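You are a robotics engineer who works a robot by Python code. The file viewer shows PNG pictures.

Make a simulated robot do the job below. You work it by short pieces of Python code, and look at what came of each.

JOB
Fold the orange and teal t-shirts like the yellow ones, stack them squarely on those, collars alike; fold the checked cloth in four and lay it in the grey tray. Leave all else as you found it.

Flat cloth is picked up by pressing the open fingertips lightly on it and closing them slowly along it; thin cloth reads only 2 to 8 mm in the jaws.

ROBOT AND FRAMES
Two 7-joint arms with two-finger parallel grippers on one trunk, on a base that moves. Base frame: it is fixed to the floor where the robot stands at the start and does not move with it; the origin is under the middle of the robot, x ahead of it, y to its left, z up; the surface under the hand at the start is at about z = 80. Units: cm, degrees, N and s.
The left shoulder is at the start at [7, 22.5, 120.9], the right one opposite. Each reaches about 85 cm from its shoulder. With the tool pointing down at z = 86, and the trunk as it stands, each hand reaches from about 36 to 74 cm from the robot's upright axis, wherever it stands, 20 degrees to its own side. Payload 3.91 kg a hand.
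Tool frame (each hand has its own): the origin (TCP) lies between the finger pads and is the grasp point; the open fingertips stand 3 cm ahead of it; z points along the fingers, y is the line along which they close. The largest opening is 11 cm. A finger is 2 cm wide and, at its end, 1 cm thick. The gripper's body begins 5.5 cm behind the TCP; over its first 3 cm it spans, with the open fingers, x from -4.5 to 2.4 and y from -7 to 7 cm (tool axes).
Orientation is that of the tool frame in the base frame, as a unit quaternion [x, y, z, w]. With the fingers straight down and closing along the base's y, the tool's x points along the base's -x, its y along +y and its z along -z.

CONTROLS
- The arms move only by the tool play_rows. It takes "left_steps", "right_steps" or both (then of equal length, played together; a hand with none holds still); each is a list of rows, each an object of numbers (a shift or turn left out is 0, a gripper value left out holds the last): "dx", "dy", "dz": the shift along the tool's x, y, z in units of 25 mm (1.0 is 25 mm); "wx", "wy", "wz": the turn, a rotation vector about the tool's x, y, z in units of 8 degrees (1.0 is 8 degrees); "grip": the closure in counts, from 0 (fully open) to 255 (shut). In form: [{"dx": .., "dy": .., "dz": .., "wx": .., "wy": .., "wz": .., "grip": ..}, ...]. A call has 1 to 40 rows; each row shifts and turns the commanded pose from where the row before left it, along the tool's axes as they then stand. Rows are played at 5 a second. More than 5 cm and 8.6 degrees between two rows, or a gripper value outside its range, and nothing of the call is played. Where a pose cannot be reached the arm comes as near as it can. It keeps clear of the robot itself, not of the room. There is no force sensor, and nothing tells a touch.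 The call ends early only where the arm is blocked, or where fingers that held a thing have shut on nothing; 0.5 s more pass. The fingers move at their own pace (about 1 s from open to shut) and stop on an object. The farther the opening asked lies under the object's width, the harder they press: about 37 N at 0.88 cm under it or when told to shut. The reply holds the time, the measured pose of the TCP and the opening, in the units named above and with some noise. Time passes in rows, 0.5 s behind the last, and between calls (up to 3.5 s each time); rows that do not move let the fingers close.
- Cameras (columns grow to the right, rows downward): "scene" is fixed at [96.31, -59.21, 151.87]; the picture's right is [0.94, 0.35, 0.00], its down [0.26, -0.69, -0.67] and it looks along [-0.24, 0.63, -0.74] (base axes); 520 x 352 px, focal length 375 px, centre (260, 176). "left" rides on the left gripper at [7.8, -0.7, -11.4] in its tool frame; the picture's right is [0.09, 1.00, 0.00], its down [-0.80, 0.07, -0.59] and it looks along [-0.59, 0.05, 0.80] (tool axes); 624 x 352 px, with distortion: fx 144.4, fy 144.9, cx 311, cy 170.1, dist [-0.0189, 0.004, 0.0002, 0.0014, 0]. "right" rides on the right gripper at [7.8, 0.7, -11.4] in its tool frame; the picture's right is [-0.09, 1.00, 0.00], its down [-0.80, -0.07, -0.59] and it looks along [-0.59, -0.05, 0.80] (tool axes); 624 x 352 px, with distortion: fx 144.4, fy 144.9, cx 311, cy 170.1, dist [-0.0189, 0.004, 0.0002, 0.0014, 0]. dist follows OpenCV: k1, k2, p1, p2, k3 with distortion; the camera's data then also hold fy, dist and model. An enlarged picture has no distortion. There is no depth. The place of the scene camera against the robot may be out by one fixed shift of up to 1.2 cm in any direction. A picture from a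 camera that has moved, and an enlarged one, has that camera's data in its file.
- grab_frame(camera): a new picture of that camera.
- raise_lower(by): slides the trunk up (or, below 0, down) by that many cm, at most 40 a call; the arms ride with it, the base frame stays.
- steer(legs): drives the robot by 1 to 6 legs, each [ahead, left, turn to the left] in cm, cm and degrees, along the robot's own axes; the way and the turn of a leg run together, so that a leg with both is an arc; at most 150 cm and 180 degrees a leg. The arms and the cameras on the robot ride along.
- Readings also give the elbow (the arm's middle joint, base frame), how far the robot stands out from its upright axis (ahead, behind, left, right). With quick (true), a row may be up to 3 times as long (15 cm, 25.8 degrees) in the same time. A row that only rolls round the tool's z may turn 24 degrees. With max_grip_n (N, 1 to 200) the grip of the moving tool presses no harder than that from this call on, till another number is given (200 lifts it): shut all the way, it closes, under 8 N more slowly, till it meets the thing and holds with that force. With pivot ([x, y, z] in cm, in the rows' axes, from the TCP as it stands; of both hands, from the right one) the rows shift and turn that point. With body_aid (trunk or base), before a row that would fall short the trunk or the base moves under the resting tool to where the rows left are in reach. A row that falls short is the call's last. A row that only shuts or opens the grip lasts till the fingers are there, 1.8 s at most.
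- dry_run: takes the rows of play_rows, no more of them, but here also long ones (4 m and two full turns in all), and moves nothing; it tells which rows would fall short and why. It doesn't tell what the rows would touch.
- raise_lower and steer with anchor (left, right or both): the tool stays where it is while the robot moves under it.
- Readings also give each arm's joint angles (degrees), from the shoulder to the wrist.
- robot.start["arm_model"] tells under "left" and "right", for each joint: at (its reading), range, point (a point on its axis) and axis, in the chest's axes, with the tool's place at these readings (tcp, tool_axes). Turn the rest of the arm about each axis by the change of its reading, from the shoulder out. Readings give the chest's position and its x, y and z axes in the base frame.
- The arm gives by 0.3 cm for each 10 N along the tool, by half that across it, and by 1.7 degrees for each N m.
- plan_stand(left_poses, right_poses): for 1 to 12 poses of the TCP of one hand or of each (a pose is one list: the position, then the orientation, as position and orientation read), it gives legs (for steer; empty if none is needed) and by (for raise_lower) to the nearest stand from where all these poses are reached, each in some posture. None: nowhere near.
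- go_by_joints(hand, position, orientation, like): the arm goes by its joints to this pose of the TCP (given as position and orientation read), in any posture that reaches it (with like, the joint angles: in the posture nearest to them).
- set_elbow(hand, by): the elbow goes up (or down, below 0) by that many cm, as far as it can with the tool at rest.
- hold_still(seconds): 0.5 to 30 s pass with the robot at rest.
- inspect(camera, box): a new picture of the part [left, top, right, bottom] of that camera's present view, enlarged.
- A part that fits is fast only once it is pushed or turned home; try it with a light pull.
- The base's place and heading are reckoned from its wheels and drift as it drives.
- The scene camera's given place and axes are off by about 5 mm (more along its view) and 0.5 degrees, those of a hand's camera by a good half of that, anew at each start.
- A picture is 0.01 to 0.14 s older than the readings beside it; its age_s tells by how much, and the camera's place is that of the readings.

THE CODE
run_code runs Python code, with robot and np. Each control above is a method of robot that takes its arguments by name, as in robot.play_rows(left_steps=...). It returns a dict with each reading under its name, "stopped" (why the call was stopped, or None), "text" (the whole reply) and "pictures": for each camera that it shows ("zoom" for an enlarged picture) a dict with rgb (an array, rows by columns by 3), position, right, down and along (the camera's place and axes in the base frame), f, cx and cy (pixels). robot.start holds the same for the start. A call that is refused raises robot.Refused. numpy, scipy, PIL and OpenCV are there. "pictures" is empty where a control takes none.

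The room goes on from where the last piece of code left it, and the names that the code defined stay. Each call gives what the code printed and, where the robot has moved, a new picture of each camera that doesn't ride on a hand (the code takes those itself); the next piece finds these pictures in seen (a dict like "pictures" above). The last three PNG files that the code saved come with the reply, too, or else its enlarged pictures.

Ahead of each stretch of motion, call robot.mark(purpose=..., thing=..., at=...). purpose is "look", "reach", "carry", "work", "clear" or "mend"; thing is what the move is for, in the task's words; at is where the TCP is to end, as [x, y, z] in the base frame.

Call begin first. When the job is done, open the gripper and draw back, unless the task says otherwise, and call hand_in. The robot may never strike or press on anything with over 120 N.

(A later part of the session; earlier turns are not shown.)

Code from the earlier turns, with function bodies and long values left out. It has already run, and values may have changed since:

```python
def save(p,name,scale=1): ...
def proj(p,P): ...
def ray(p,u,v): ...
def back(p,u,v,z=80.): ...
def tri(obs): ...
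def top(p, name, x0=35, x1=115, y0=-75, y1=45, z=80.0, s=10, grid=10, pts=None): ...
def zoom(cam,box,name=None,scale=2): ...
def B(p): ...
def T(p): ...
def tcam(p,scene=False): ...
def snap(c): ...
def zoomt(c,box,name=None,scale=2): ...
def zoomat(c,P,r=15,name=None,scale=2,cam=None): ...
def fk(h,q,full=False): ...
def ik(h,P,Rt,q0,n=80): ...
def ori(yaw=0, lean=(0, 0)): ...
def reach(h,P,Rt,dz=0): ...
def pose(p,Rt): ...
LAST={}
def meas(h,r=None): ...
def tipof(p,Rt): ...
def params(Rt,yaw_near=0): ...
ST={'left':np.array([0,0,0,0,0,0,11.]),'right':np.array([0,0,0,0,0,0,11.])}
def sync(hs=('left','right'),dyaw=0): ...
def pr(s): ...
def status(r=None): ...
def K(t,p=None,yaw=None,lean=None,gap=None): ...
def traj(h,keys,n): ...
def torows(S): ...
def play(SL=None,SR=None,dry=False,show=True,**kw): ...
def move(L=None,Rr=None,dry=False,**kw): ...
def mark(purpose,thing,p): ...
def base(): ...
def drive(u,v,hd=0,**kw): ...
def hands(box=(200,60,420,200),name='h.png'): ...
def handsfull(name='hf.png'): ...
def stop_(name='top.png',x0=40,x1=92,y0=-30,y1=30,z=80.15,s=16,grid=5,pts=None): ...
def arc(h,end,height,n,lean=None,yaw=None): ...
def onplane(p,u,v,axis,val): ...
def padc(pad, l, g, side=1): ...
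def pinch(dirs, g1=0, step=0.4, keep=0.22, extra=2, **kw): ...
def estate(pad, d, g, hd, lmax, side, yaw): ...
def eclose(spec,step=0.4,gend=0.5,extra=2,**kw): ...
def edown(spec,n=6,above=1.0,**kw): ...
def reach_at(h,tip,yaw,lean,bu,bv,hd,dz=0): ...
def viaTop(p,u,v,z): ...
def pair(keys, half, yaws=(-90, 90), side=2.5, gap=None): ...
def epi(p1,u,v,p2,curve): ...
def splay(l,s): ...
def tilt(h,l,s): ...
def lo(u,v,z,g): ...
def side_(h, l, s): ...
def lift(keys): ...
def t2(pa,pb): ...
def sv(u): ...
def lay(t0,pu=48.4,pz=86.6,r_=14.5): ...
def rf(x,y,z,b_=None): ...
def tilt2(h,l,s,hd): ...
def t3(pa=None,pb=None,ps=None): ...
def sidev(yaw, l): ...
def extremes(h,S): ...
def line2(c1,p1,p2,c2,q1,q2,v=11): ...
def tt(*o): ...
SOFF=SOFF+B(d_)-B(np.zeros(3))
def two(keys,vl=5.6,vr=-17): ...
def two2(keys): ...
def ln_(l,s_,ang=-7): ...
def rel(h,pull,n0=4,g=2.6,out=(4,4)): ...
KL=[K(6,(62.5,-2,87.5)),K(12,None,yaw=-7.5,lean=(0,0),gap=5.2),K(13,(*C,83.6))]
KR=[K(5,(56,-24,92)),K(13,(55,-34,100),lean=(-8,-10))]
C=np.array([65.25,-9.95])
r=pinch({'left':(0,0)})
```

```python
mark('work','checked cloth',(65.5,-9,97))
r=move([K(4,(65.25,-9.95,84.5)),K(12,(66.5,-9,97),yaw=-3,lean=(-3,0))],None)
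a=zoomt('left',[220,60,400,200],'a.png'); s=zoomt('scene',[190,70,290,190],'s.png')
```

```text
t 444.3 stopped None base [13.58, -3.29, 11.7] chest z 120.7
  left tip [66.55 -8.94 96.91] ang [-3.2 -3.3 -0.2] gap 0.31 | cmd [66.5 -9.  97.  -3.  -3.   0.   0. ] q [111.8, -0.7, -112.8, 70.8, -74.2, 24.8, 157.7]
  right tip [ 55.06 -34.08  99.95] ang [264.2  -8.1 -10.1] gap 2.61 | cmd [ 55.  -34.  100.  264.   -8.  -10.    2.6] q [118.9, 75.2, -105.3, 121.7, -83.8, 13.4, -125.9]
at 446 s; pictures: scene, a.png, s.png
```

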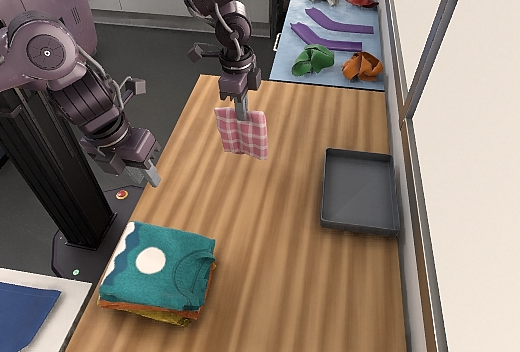

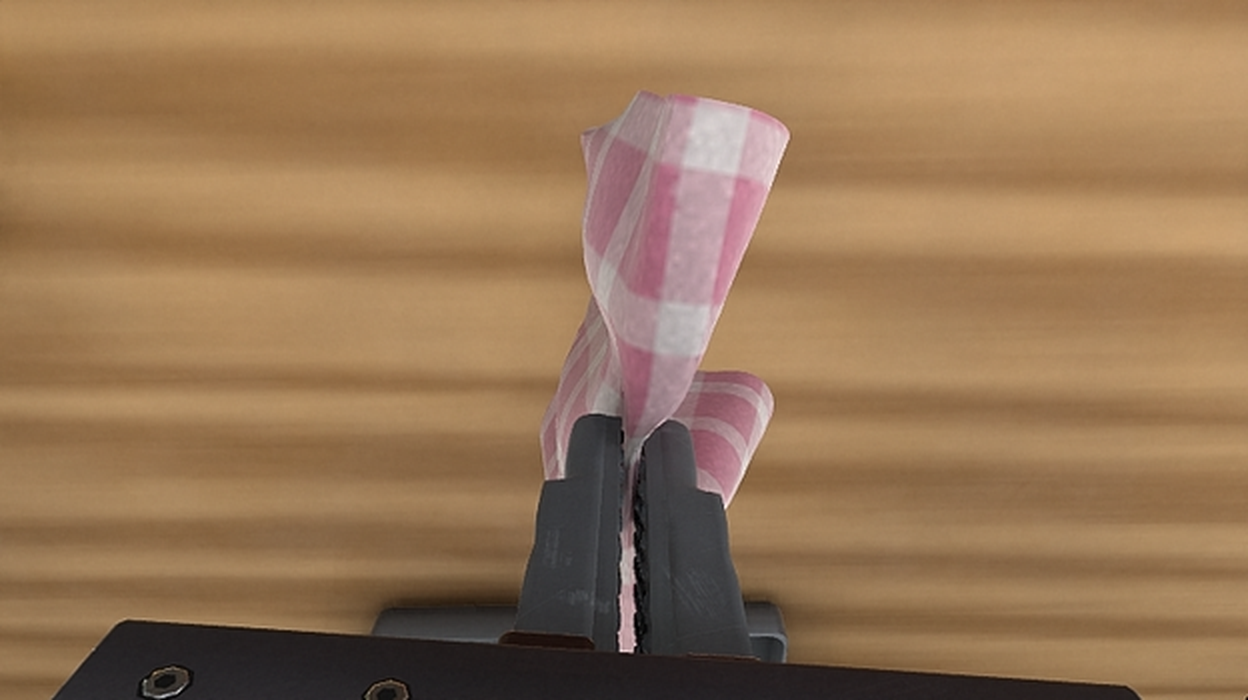

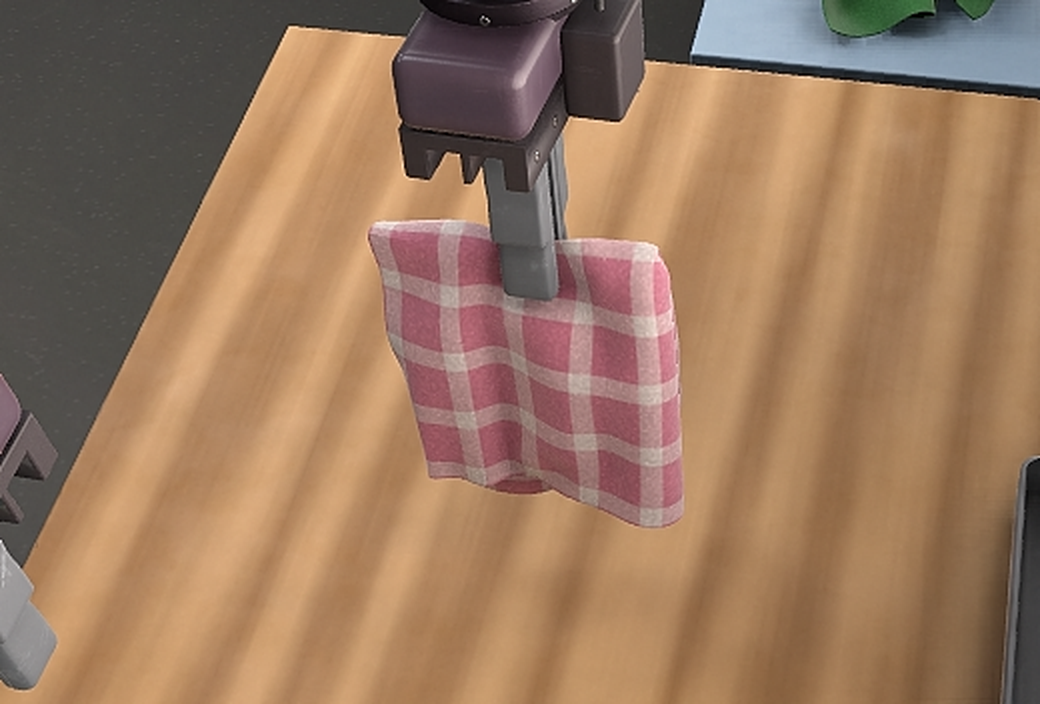

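```python
for q in((695,372),(745,372),(773,400),(755,450),(728,505)): print('left leaf',np.round(back(a,q[0]/2,q[1]/2,86.2),1))
for q in((540,432),(548,478),(560,380),(590,310)): print('right leaf',np.round(back(a,q[0]/2,q[1]/2,87.4),1))
print('top loop',np.round(back(a,790/2,135/2,98),1),np.round(back(a,640/2,92/2,98),1))
print([np.round(onplane(s,x/2,y/2,1,-10.5),1).tolist() for x,y in((430,477),(670,527),(520,493),(370,230),(660,245))])
s2=zoomt('scene',[305,135,415,245],'s.png')
for n_,q in(('NL',(0,0)),): pass
stop_('top.png',80,108,-30,4,83.4,24,2);
```

```text
left leaf [69.7 -6.5 86.2]
left leaf [69.6 -4.6 86.2]
left leaf [70.8 -3.4 86.2]
left leaf [73.  -3.8 86.2]
left leaf [75.7 -4.5 86.2]
right leaf [ 71.7 -12.2  87.4]
right leaf [ 73.8 -12.   87.4]
right leaf [ 69.6 -11.4  87.4]
right leaf [ 67.  -10.3  87.4]
top loop [60.1 -6.7 98. ] [59.6 -9.1 98. ]
[[61.9, -10.5, 86.6], [72.3, -10.5, 85.3], [65.8, -10.5, 86.3], [60.5, -10.5, 99.5], [71.8, -10.5, 100.3]]
at 446 s; pictures: s.png, top.png
```

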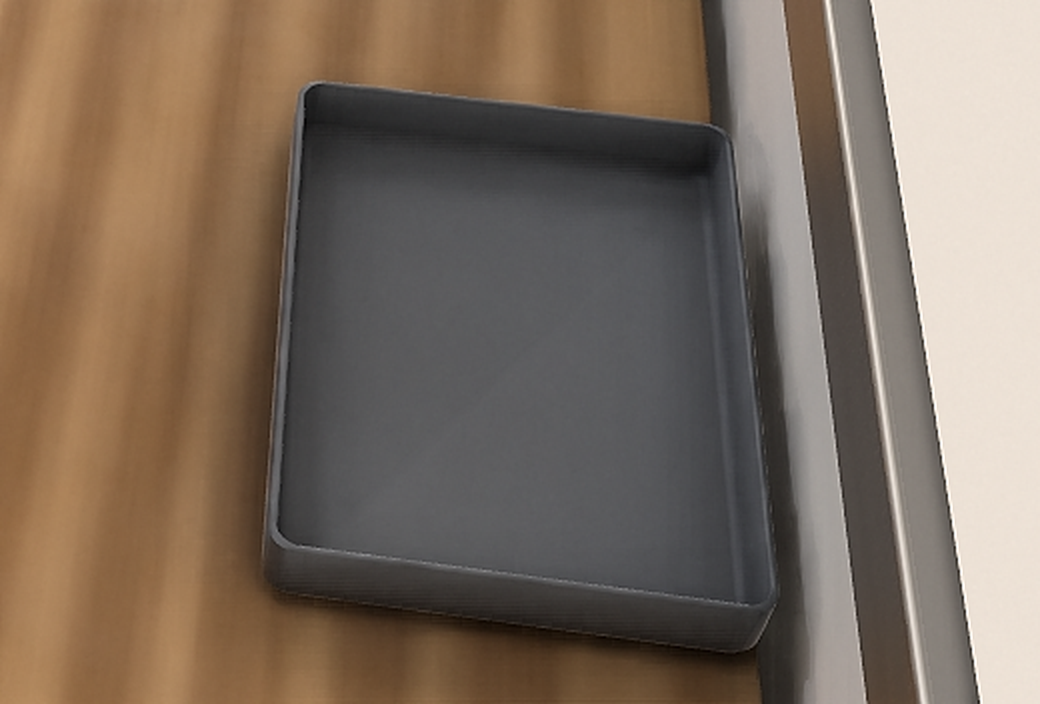

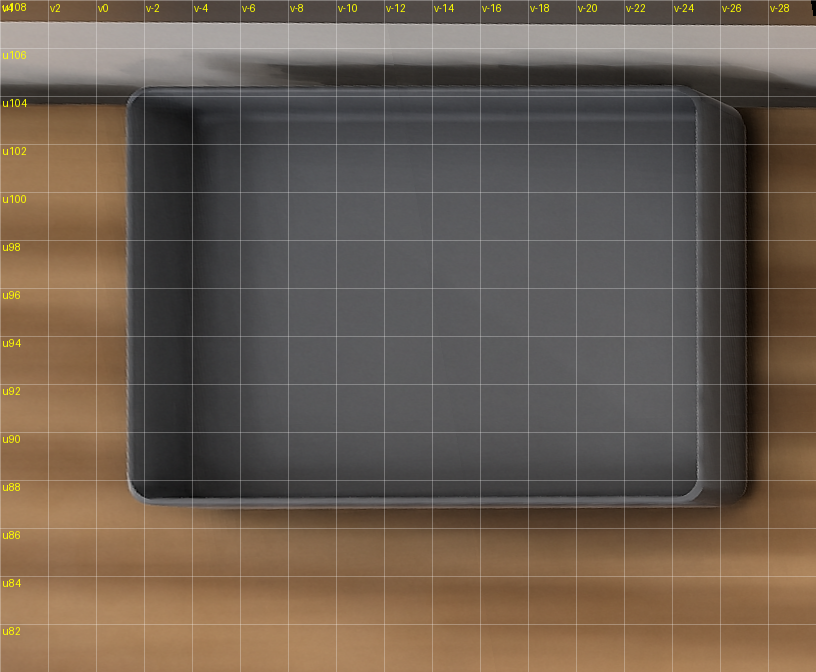

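```python
mark('carry','checked cloth',(92.5,-28,97))
r=drive(39.5,-18,-7)
a=snap('left'); save(a,'a.png',2); s=zoomt('scene',[290,120,420,260],'s.png')
```

```text
t 449.3 stopped None base [41.63, -10.53, 4.4] chest z 120.7
  left tip [ 92.02 -28.03  96.93] ang [-10.5  -3.1   0.2] gap 0.31 | cmd [ 92.02 -28.03  96.93 -10.51  -3.1    0.25   0.  ] q [111.8, -0.8, -112.7, 70.7, -74.3, 24.8, 157.6]
  right tip [ 77.4  -51.45  99.94] ang [256.8  -9.3  -8.9] gap 2.61 | cmd [ 77.4  -51.45  99.94 256.76  -9.31  -8.87   2.6 ] q [118.9, 75.2, -105.3, 121.8, -83.9, 13.4, -125.9]
(array([ 38.7918754 , -18.41543383]), -6.799999999999999)
at 450 s; pictures: scene, a.png, s.png
```

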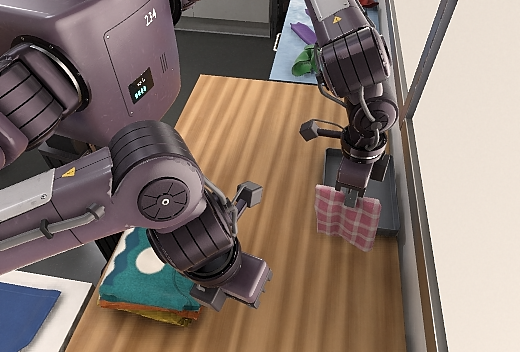

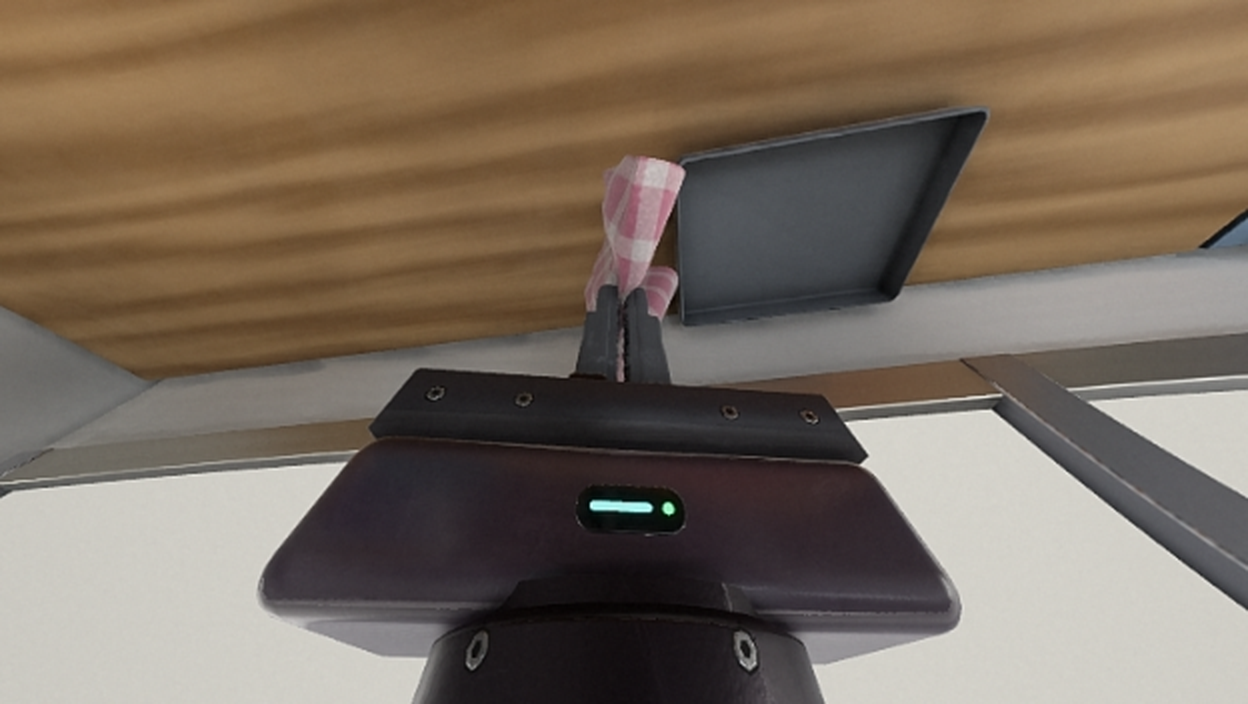

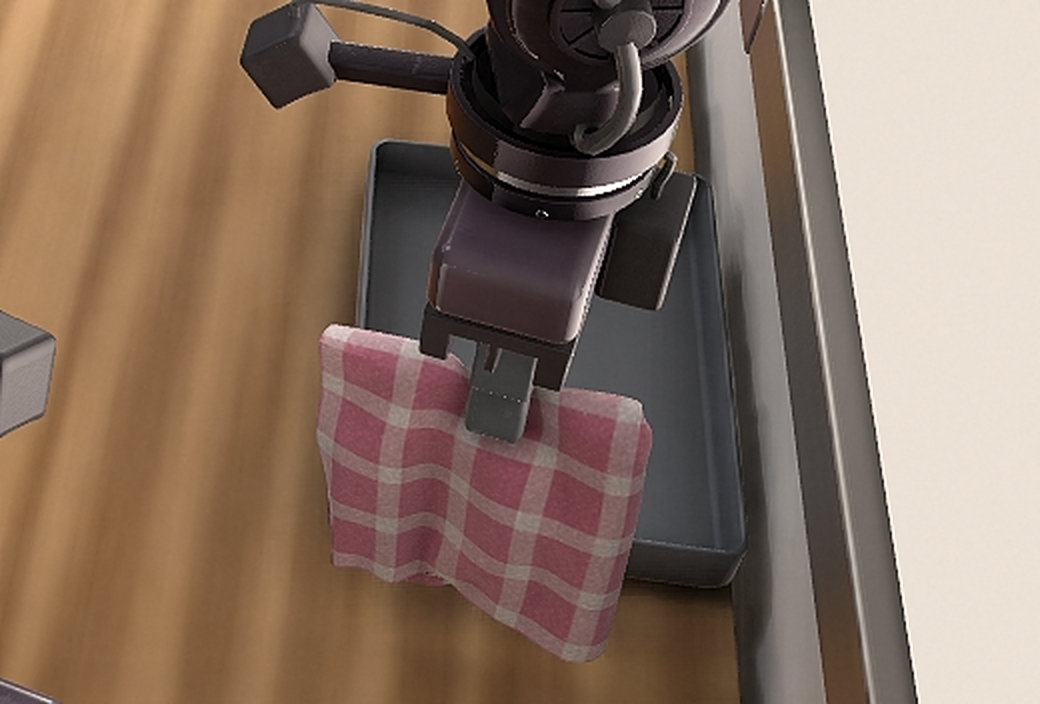

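```python
a=zoomt('left',[280,40,510,180],'a.png')
p_,Rt=meas('left'); tip=p_+3*Rt[:,2]; yy=Rt[:,1]*np.sign(Rt[1,1])
c1=tip-yy*1.1+0.9*Rt[:,0]; c2=tip-yy*1.1-0.9*Rt[:,0]
d_=np.mean([c1-back(s,467/2,431/2,c1[2]),c2-back(s,518/2,441/2,c2[2])],0); print(d_)
s['position']=np.array(s['position'])+d_; SOFF=SOFF+B(d_)-B(np.zeros(3))
for n_,q in(('NL',(375,141)),('FR',(744,552)),('FL',(708,178))): print(n_,np.round(back(s,q[0]/2,q[1]/2,83.4),2))
```

```text
[0.68999224 2.15889577 0.        ]
NL [87.86  0.54 83.4 ]
FR [104.92 -22.79  83.4 ]
FL [104.95   0.61  83.4 ]
at 450 s; pictures: a.png
```

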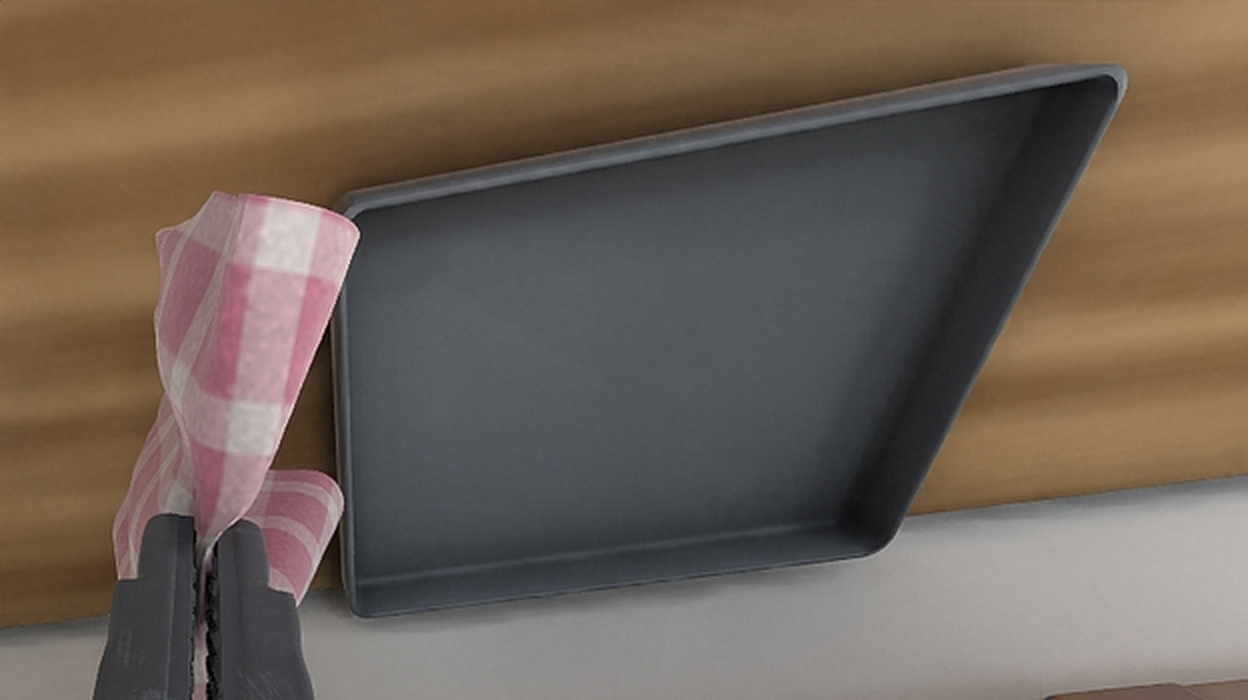

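```python
for n_,q in(('near R',(400,193)),('near L',(1080,70)),('left n',(1110,110)),('left f',(905,515)),('far L',(840,560)),('far R',(390,615)),('right f',(352,580)),('right n',(340,320))): print(n_,np.round(back(a,q[0]/2,q[1]/2,83.4),2))
print('NL',tt((a,1120,70),(s,375,141)),'FR',tt((a,357,613),(s,744,552)))
print('far lower corner',tt((a,114,535),(s,595,658)),'near top',tt((a,218,193),(s,326,326)))
print('table far edge',back(a,1000/2,505/2,80),back(a,50/2,622/2,80))
```

```text
near R [ 87.48 -21.12  83.4 ]
near L [86.27 -1.21 83.4 ]
left n [87.38  0.36 83.4 ]
left f [101.47   1.5   83.4 ]
far L [103.59  -0.21  83.4 ]
far R [104.78 -20.22  83.4 ]
right f [102.57 -22.11  83.4 ]
right n [ 91.2  -22.96  83.4 ]
NL (array([87.52,  4.75, 79.07]), [0.73, 0.73]) FR (array([105.5 , -21.59,  81.93]), [0.12, 0.12])
far lower corner (array([ 97.29, -31.8 ,  87.17]), [0.25, 0.25]) near top (array([ 85.13, -27.11,  99.52]), [0.19, 0.19])
table far edge [103.56358762   9.32795344  80.        ] [106.12159686 -37.69260663  80.        ]
at 450 s; pictures: none, as the robot has not moved
```

```python
print(LAST['r']['stands out'],np.linalg.norm(ST['left'][:2]-base()[0]))
KL=[K(5,(96.0,-29.5,92.3),yaw=2,lean=(-6,15)),K(10,(96.1,-22,91.0),lean=(-6,25)),K(15,(96.0,-15.5,87.8),lean=(-7,32)),K(19,(95.9,-11,84.5),lean=(-7,35)),K(23,(95.8,-7.3,82.2),yaw=3,lean=(-7,36))]
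print(extremes('left',traj('left',KL,23)))
r=move(KL,None,dry=True)
```

```text
[58.0, 26.0, 28.0, 58.0] 54.089404718678445
(np.float64(99.8), np.float64(84.7))
left rows 23 max step 2.08 max turn 3.96
every row is in reach
at 450 s; pictures: scene
```

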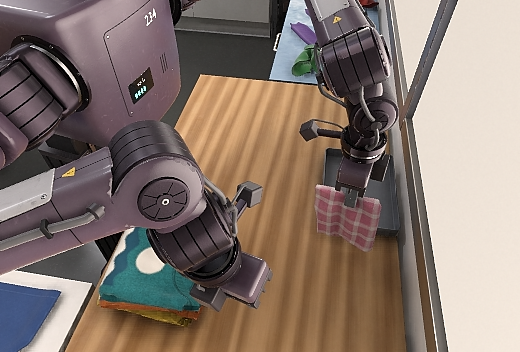

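```python
mark('carry','checked cloth',(95.8,-7.3,82.2))
SL=traj('left',KL,23)
r=play(SL[:12],None)
a=zoomt('left',[200,40,430,200],'a.png'); s=zoomt('scene',[300,130,420,270],'s.png')
```

```text
t 452.5 stopped None base [41.63, -10.53, 4.4] chest z 120.66
  left tip [ 96.02 -20.62  90.56] ang [ 2.3 -6.1 26.3] gap 0.31 | cmd [ 96.09 -20.63  90.55   2.33  -6.2   26.4    0.  ] q [95.5, 34.3, -104.9, 88.9, -51.6, 11.2, 157.5]
  right tip [ 77.41 -51.46  99.94] ang [256.8  -9.3  -8.9] gap 2.61 | cmd [ 77.4  -51.45  99.94 256.76  -9.31  -8.87   2.6 ] q [118.9, 75.4, -105.3, 121.6, -83.9, 13.5, -126.1]
at 452 s; pictures: scene, a.png, s.png
```

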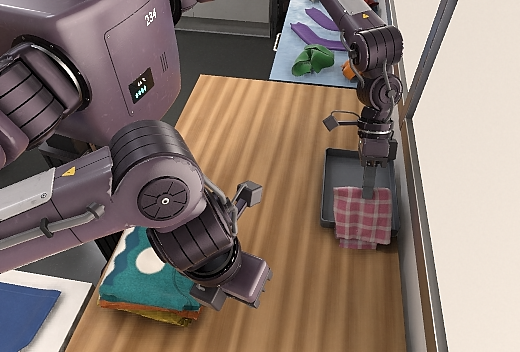

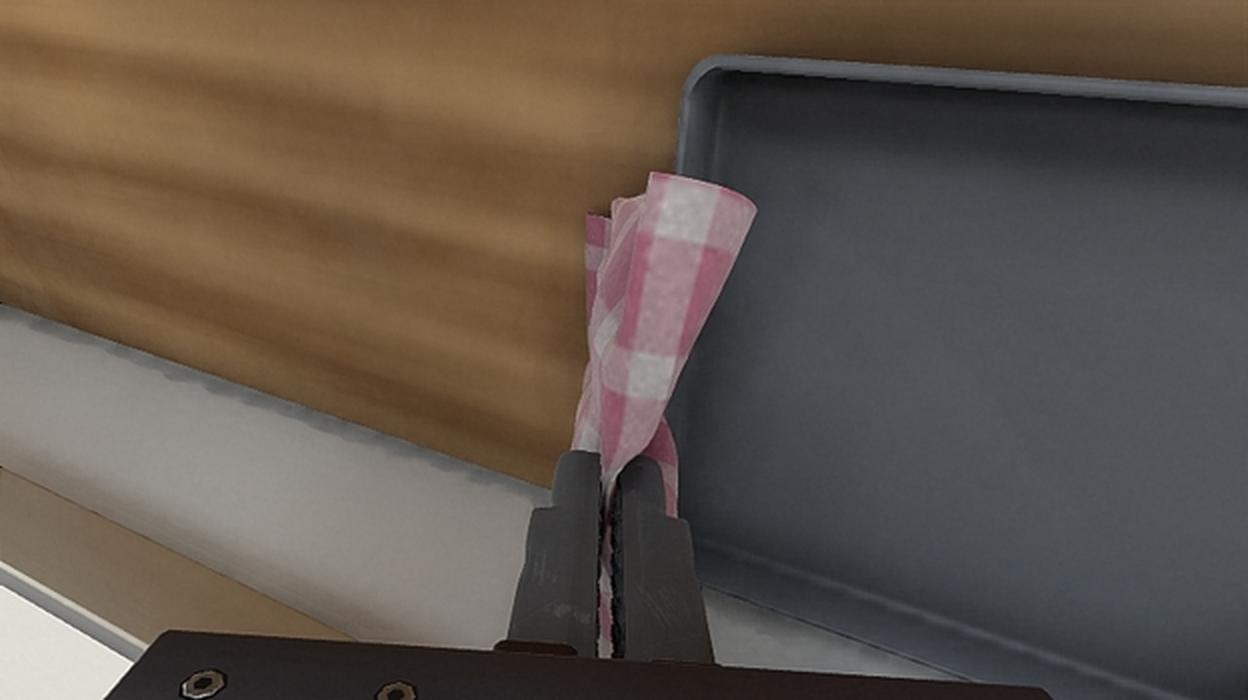

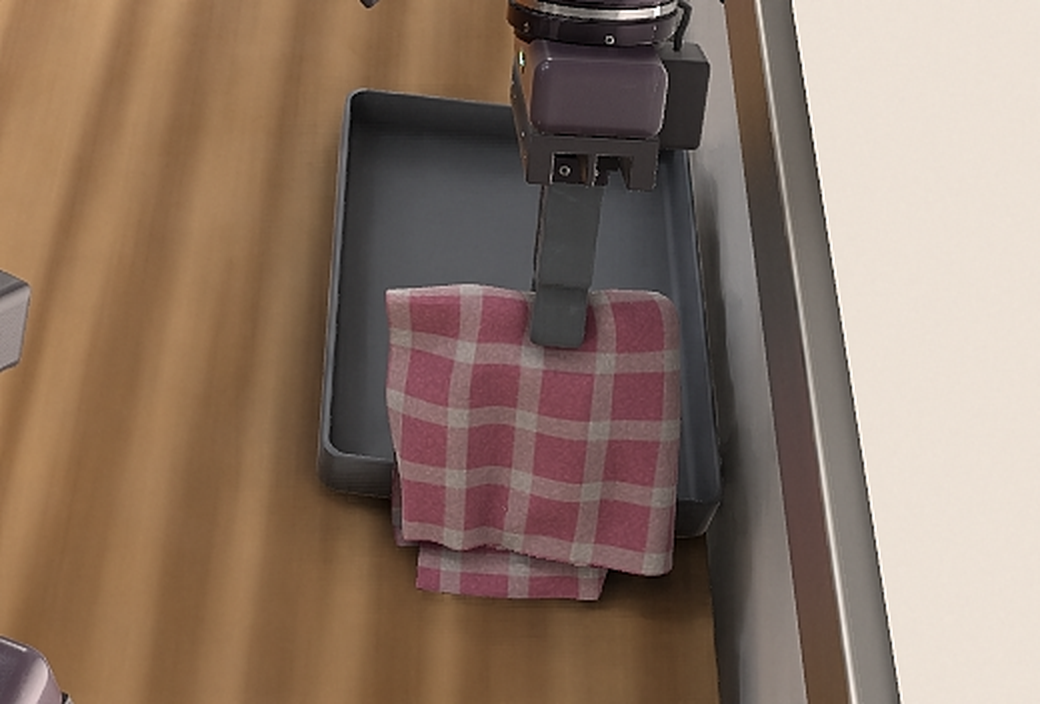

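```python
r=play(SL[11:],None)
a=zoomt('left',[200,40,430,200],'a.png'); s=zoomt('scene',[305,135,415,245],'s.png')
```

```text
t 456.0 stopped None base [41.63, -10.53, 4.4] chest z 120.76
  left tip [95.85 -7.43 82.19] ang [ 2.8 -7.2 35.9] gap 0.31 | cmd [95.8 -7.3 82.2  3.  -7.  36.   0. ] q [83.8, 54.7, -108.6, 88.7, -36.2, 18.9, 137.9]
  right tip [ 77.42 -51.37  99.97] ang [256.8  -9.3  -8.9] gap 2.61 | cmd [ 77.4  -51.45  99.94 256.76  -9.31  -8.87   2.6 ] q [118.8, 75.3, -105.4, 121.6, -83.8, 13.3, -126.2]
at 456 s; pictures: scene, a.png, s.png
```

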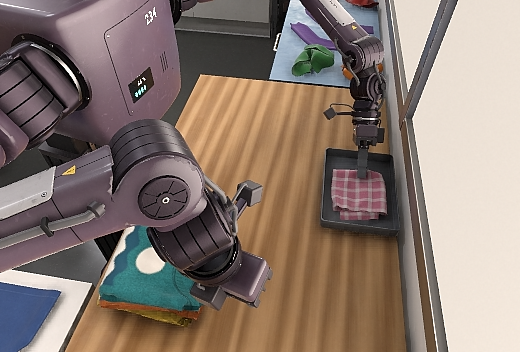

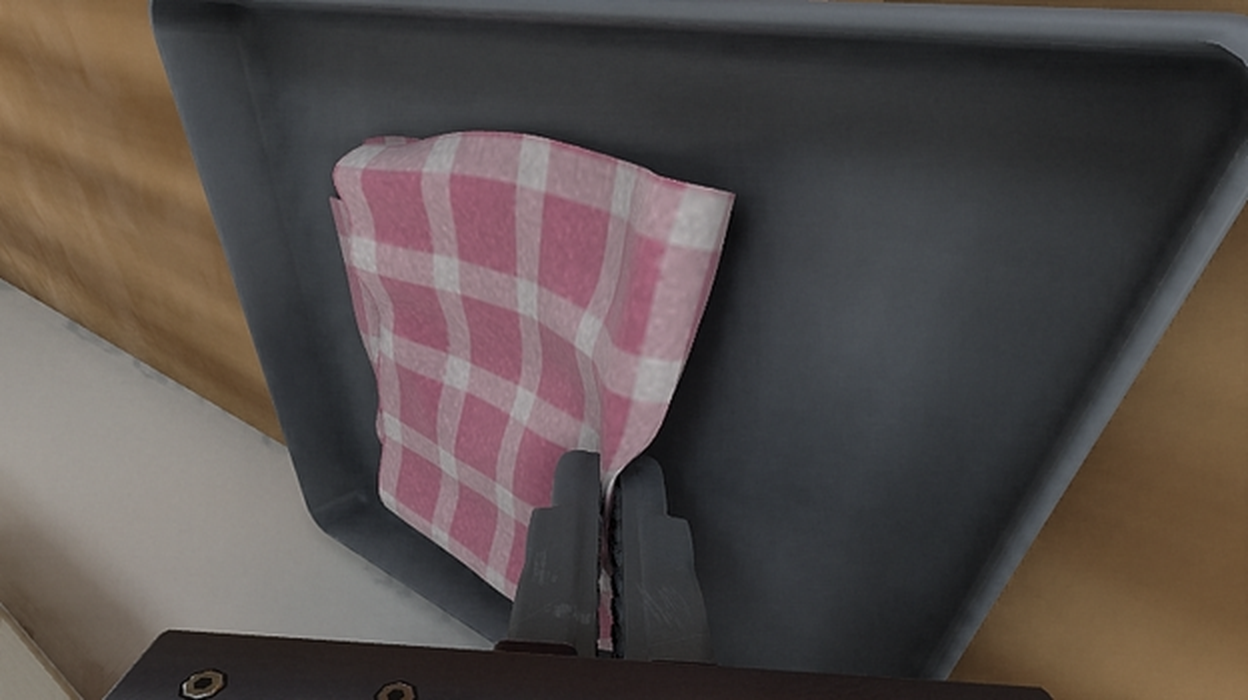

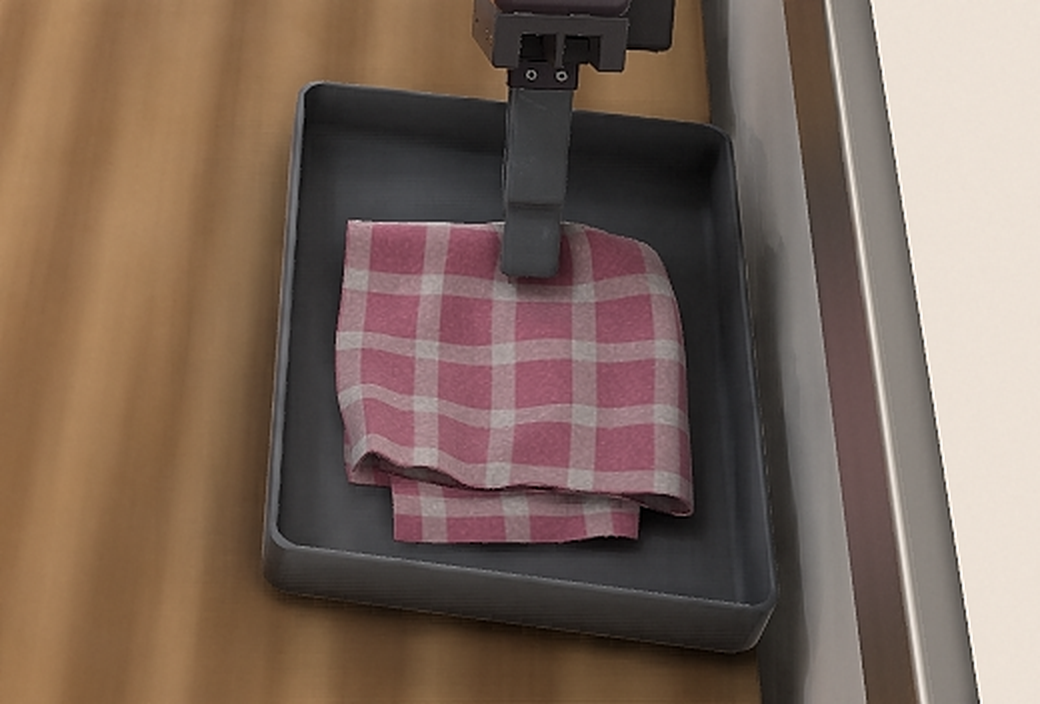

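```python
s=zoomt('scene',[332,190,392,228],'s.png'); a=zoomt('left',[245,60,325,165],'a.png'); stop_('top.png',86,106,-24,0,81,40,2);
```

```text
at 456 s; pictures: s.png, a.png, top.png
```

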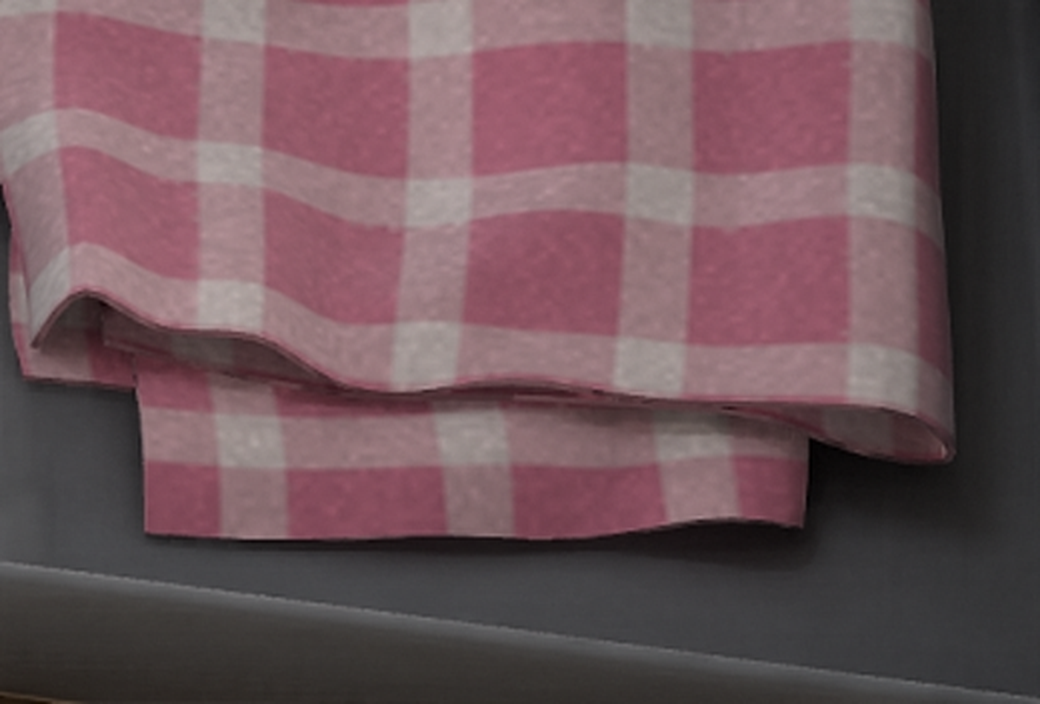

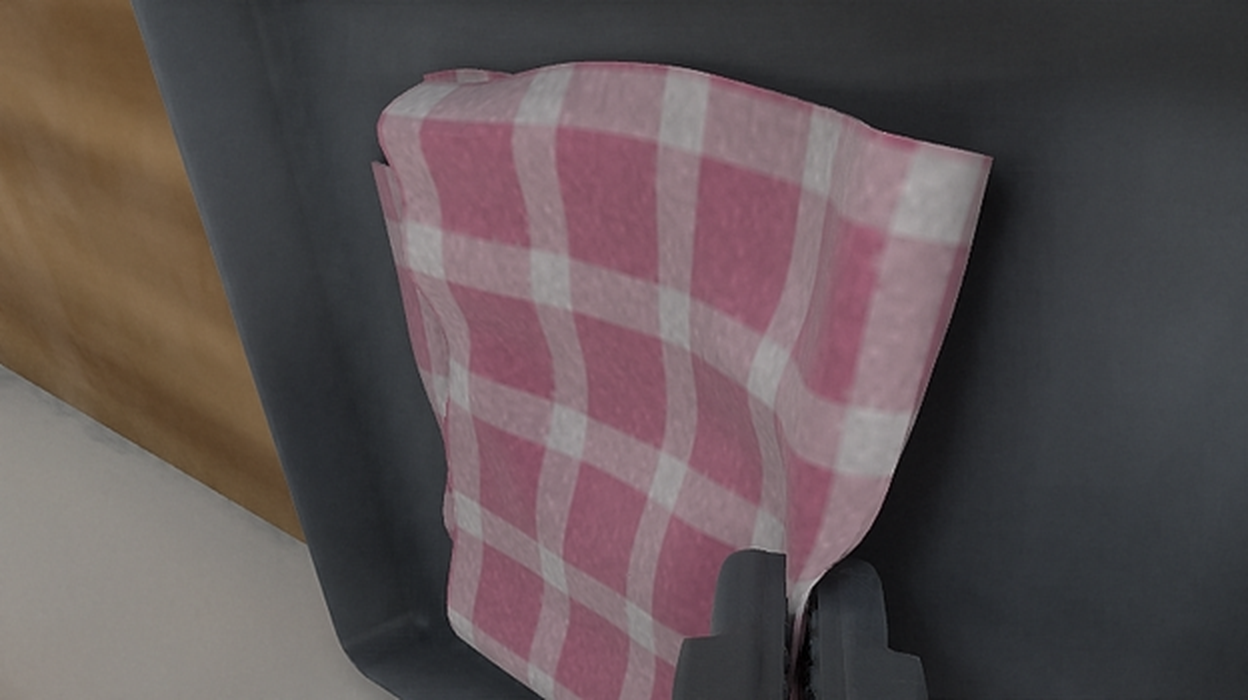

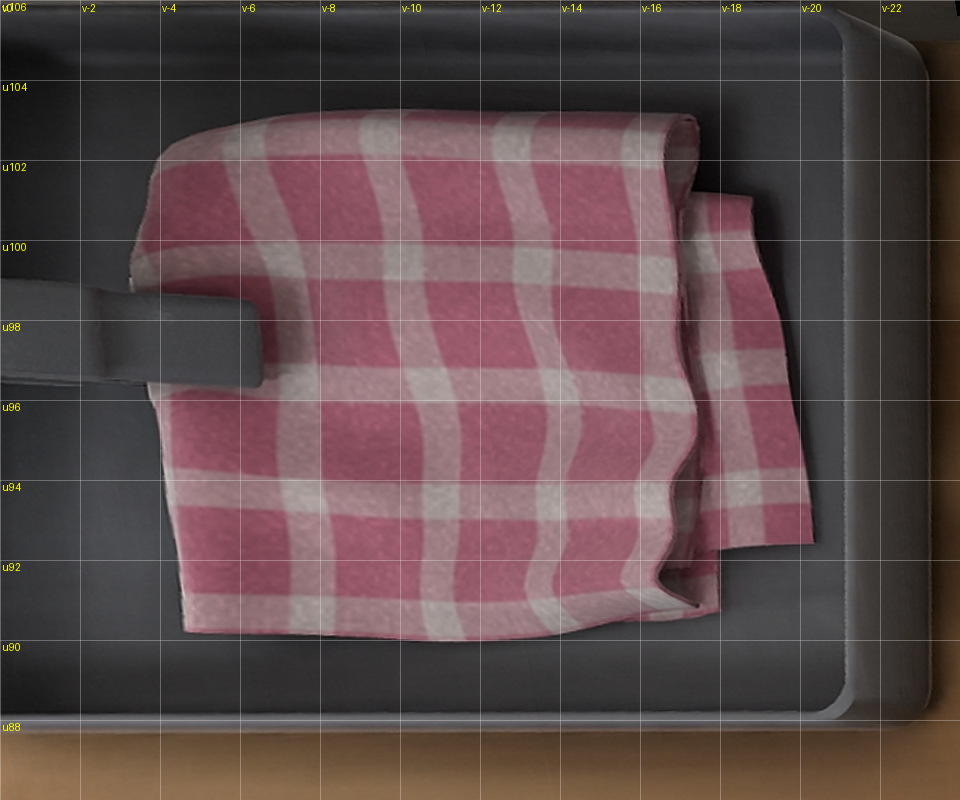

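```python
KL=[K(4,(95.3,-5.5,87.5),lean=(-7,25)),K(9,(92.5,-3,95.5),lean=(-6,10)),K(15,(80,4,94.5),yaw=-5,lean=(-4,0)),K(18,(77.5,2.5,91),lean=(-3,-6)),K(22,(77.3,-3,88.8),lean=(-2,-12)),K(26,(77.3,-8.5,85.3),lean=(-2,-18)),K(30,(77.3,-12,81.9),yaw=-5,lean=(-2,-24))]
r=move(KL,None,dry=True)
print(reach_at('left',(77.5,-1,80.2),-5,(0,5),*base()[0],base()[1]))
print(reach_at('left',(96,-19,89),3,(-6,0),*base()[0],base()[1]))
print(reach_at('left',(96,-6,105),3,(-6,0),*base()[0],base()[1]))
```

```text
left rows 30 max step 2.94 max turn 3.08
left hand would fall short: row 22, 23, 24, 25, 26, 27, 28, 29, 30 (row 22: joint 5, 7 at its end (1 is at the shoulder); short by 0.9 cm and 1.0 degrees; another posture of the arm reaches the last pose; with body_aid the robot looks for a place from which the rows are in reach)
(array([  96.,   59., -122.,  121.,  -60.,   -9.,  150.]), np.float64(0.0))
(array([  95.,   15., -104.,   73.,  -77.,    3.,  159.]), np.float64(0.0))
(array([ 123.,   32., -115.,   87.,  -82.,   23.,  151.]), np.float64(0.01))
at 456 s; pictures: scene
```

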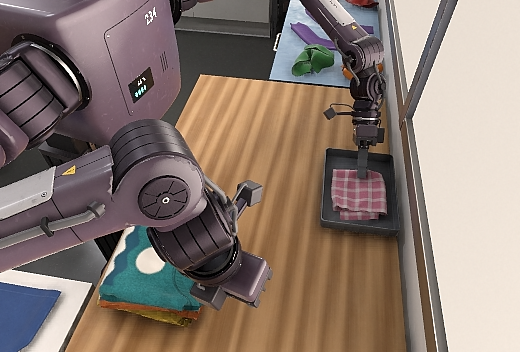

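```python
KL=[K(4,(95.3,-5.5,87.5),yaw=3,lean=(-7,25)),K(8,(93.5,-2,95.3),yaw=-5,lean=(-8,14)),K(15,(92.3,9.5,95),yaw=-60,lean=(-8,5)),K(19,(91,11.5,91.2),yaw=-90,lean=(-10,2)),K(23,(86,11.5,88.8),lean=(-18,2)),K(27,(80.5,11.5,85.3),lean=(-26,2)),K(31,(77,11.5,81.8),lean=(-34,2))]
print(extremes('left',traj('left',KL,31)))
r=move(KL,None,dry=True)
if 'every row' in r['text']:
    mark('mend','checked cloth',(77,11.5,81.8))
    r=move(KL,None)
    a=zoomt('left',[230,50,430,190],'a.png'); s=zoomt('scene',[265,80,355,155],'s.png')
```

```text
(np.float64(99.5), np.float64(84.7))
left rows 31 max step 2.77 max turn 8.05
every row is in reach
t 462.7 stopped None base [41.63, -10.53, 4.4] chest z 120.67
  left tip [77.07 11.42 81.72] ang [-90.  -34.    2.2] gap 0.31 | cmd [ 77.   11.5  81.8 -90.  -34.    2.    0. ] q [79.3, 107.9, -126.5, 138.3, -12.0, -36.8, 2.5]
  right tip [ 77.42 -51.33  99.99] ang [256.8  -9.3  -8.9] gap 2.61 | cmd [ 77.4  -51.45  99.94 256.76  -9.31  -8.87   2.6 ] q [118.7, 75.0, -105.4, 121.2, -83.7, 13.5, -126.3]
at 463 s; pictures: scene, a.png, s.png
```

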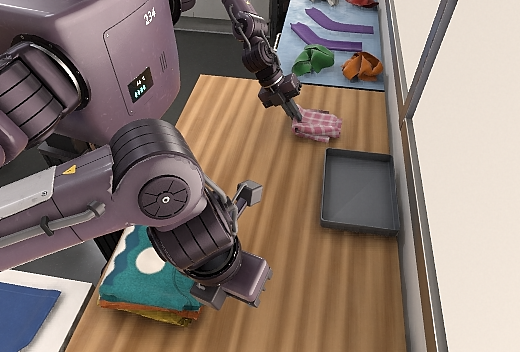

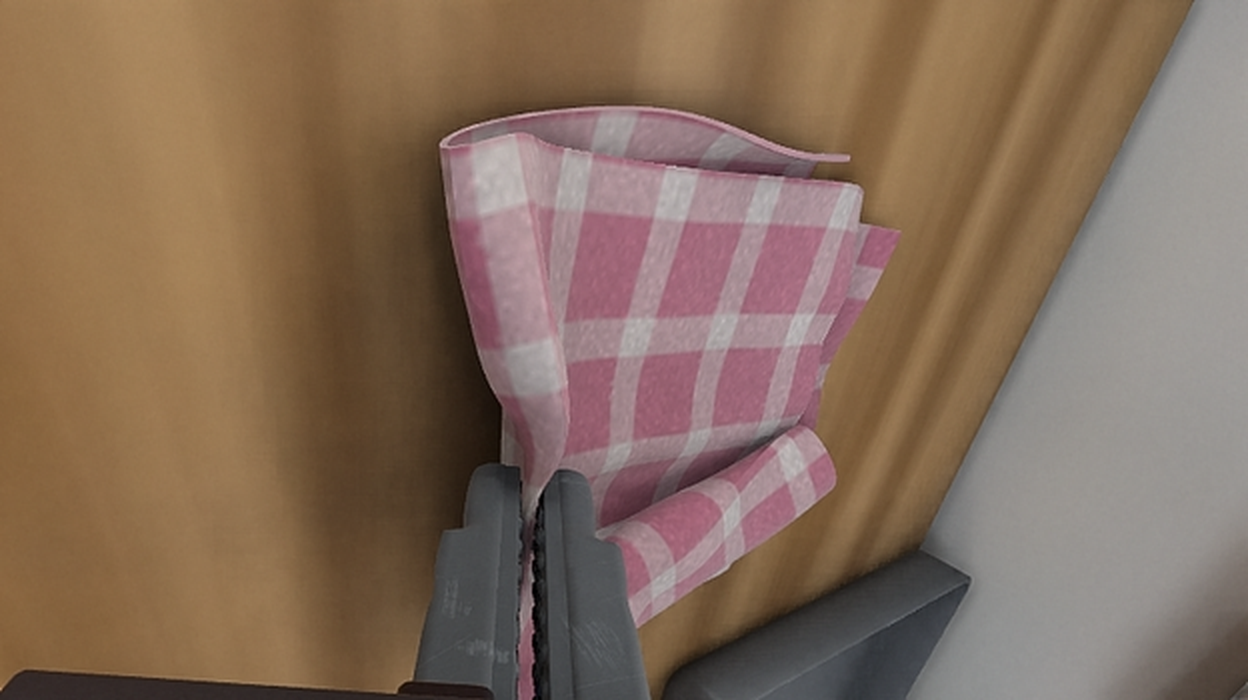

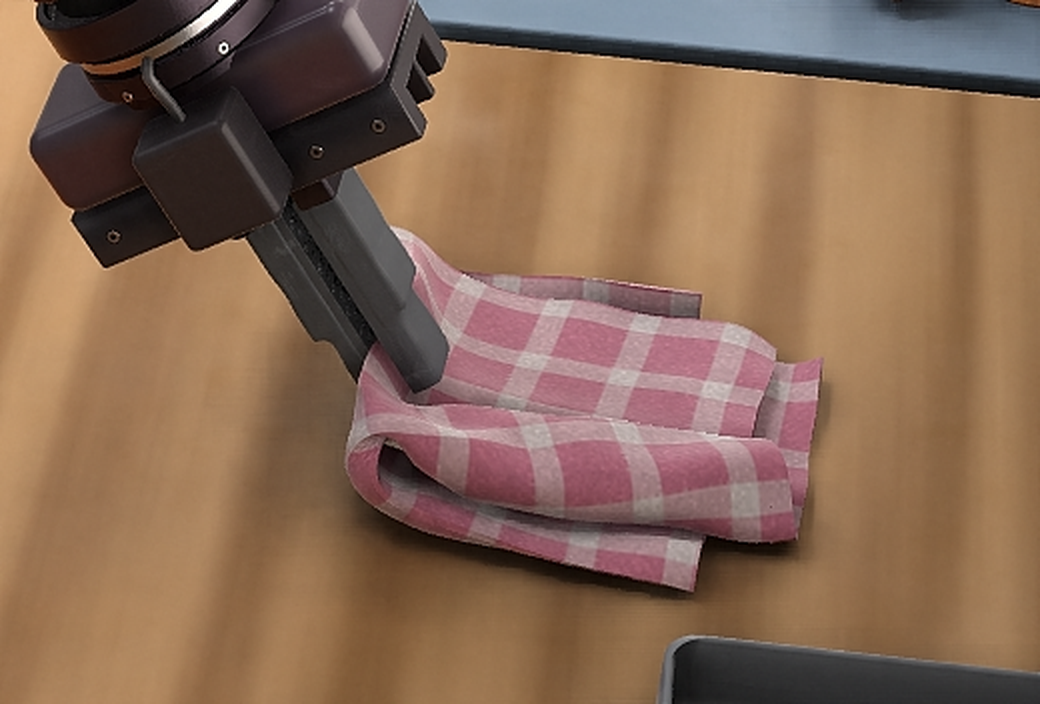

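```python
st=ST['left'].copy(); Rg=ori(st[3],st[4:6]); yy=Rg[:,1]*np.sign(Rg[2,1]); P=st[:3]
KL=[K(1,P,gap=1.2),K(3,P+yy*0.8+[0,0,0.3],gap=2.8),K(7,P+[-1.2,0,5.0],lean=(-28,2),gap=2.8),K(14,(87.5,12.3,87),lean=(-2,2),gap=4.2)]
r=move(KL,None,dry=True)
if 'every row' in r['text']:
    mark('mend','checked cloth',(87.5,12.3,87))
    r=move(KL,None)
    a=zoomt('left',[190,70,390,200],'a.png'); s=zoomt('scene',[265,85,355,155],'s.png')
```

```text
left rows 14 max step 2.68 max turn 3.71
every row is in reach
t 466.0 stopped None base [41.63, -10.53, 4.4] chest z 120.69
  left tip [87.57 12.25 86.9 ] ang [-90.1  -1.9   2.1] gap 4.02 | cmd [ 87.5  12.3  87.  -90.   -2.    2.    4.2] q [110.4, 69.2, -123.2, 104.4, -71.6, 3.8, 40.7]
  right tip [ 77.43 -51.35  99.97] ang [256.8  -9.3  -8.9] gap 2.61 | cmd [ 77.4  -51.45  99.94 256.76  -9.31  -8.87   2.6 ] q [118.8, 75.3, -105.4, 121.6, -83.8, 13.4, -126.2]
at 466 s; pictures: scene, a.png, s.png
```

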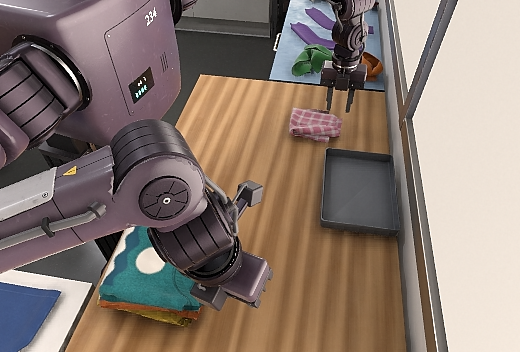

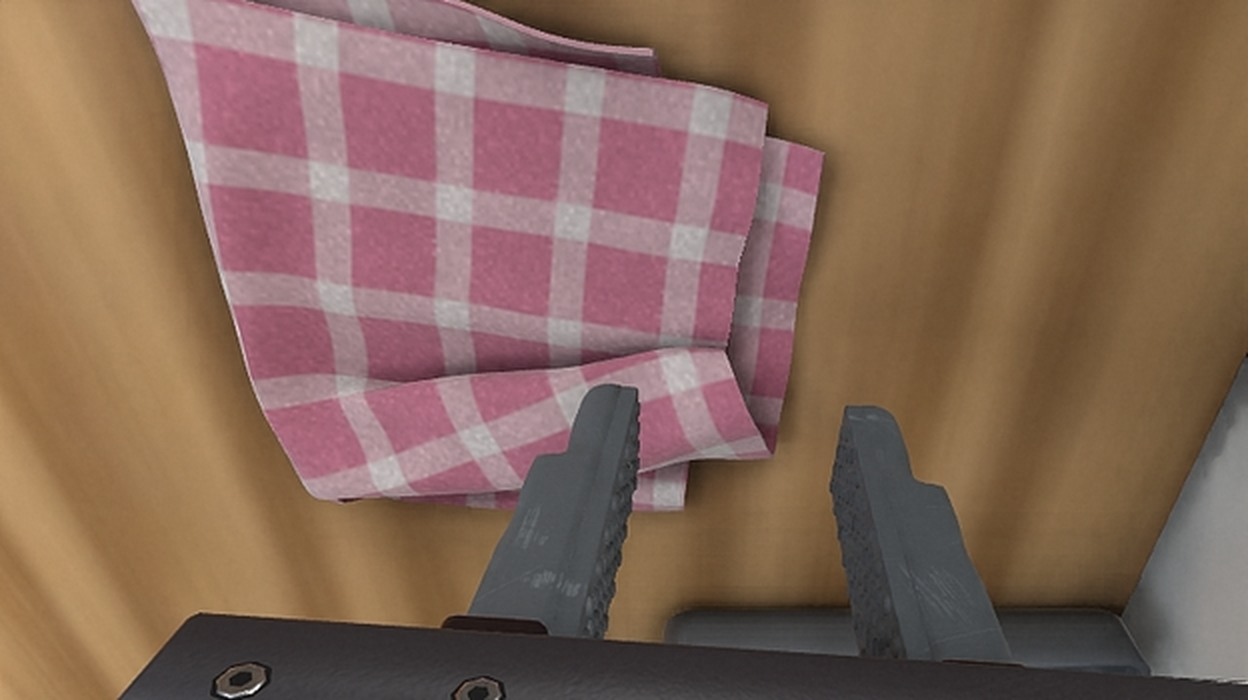

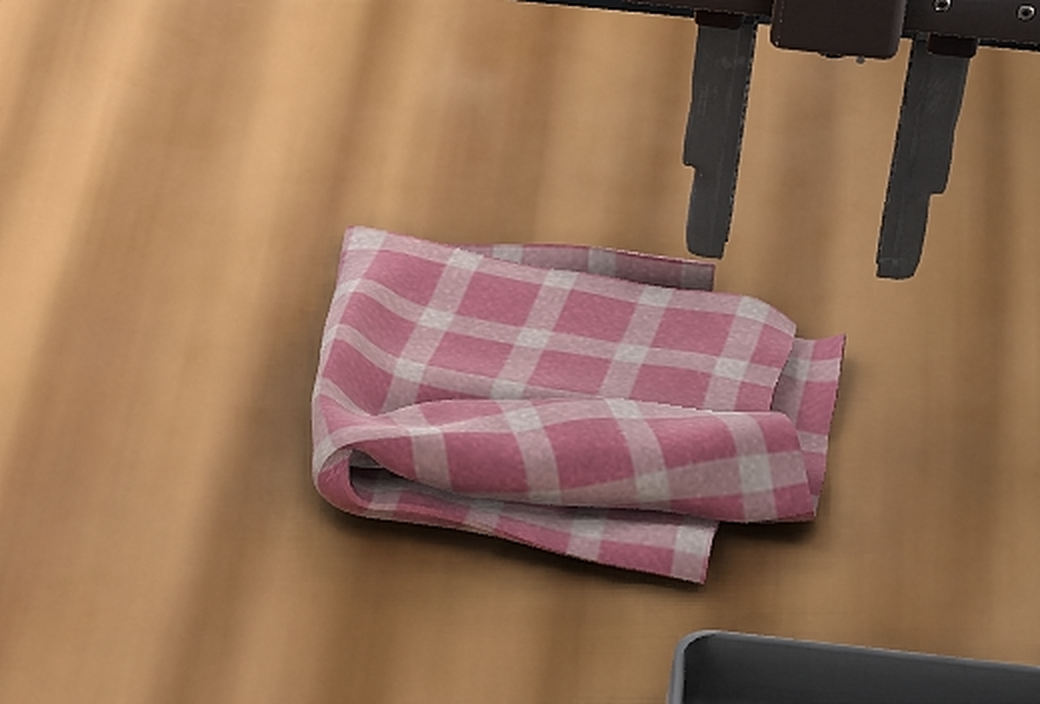

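```python
for n_,qa,qs in(('outer corner',(768,103),(796,323)),('inner corner',(824,152),(846,334)),('fin lip end',(726,348),(786,413)),('fin outer end',(773,457),(815,518)),('low corner L',(653,48),(714,265)),('low corner R',(683,510),(705,582)),('x',(688,243),(727,370)),('x2',(572,222),(630,355)),('inner x',(780,312),(818,443))):
    print(n_,tt((a,*qa),(s,*qs)))
top(a,'top.png',72,94,3,21,80.8,36,1)
```

```text
outer corner (array([89.38, 17.43, 80.67]), [1.36, 1.36])
inner corner (array([90.81, 16.59, 80.98]), [1.36, 1.36])
fin lip end (array([88.94, 11.79, 81.87]), [1.49, 1.49])
fin outer end (array([90.31,  8.08, 81.21]), [1.13, 1.13])
low corner L (array([86.77, 18.37, 82.  ]), [1.35, 1.35])
low corner R (array([87.55,  5.58, 80.77]), [1.02, 1.02])
x (array([87.53, 14.27, 81.3 ]), [1.22, 1.22])
x2 (array([84.72, 14.57, 81.45]), [1.22, 1.22])
inner x (array([90.25, 12.31, 80.38]), [1.3, 1.3])
at 466 s; pictures: top.png
```

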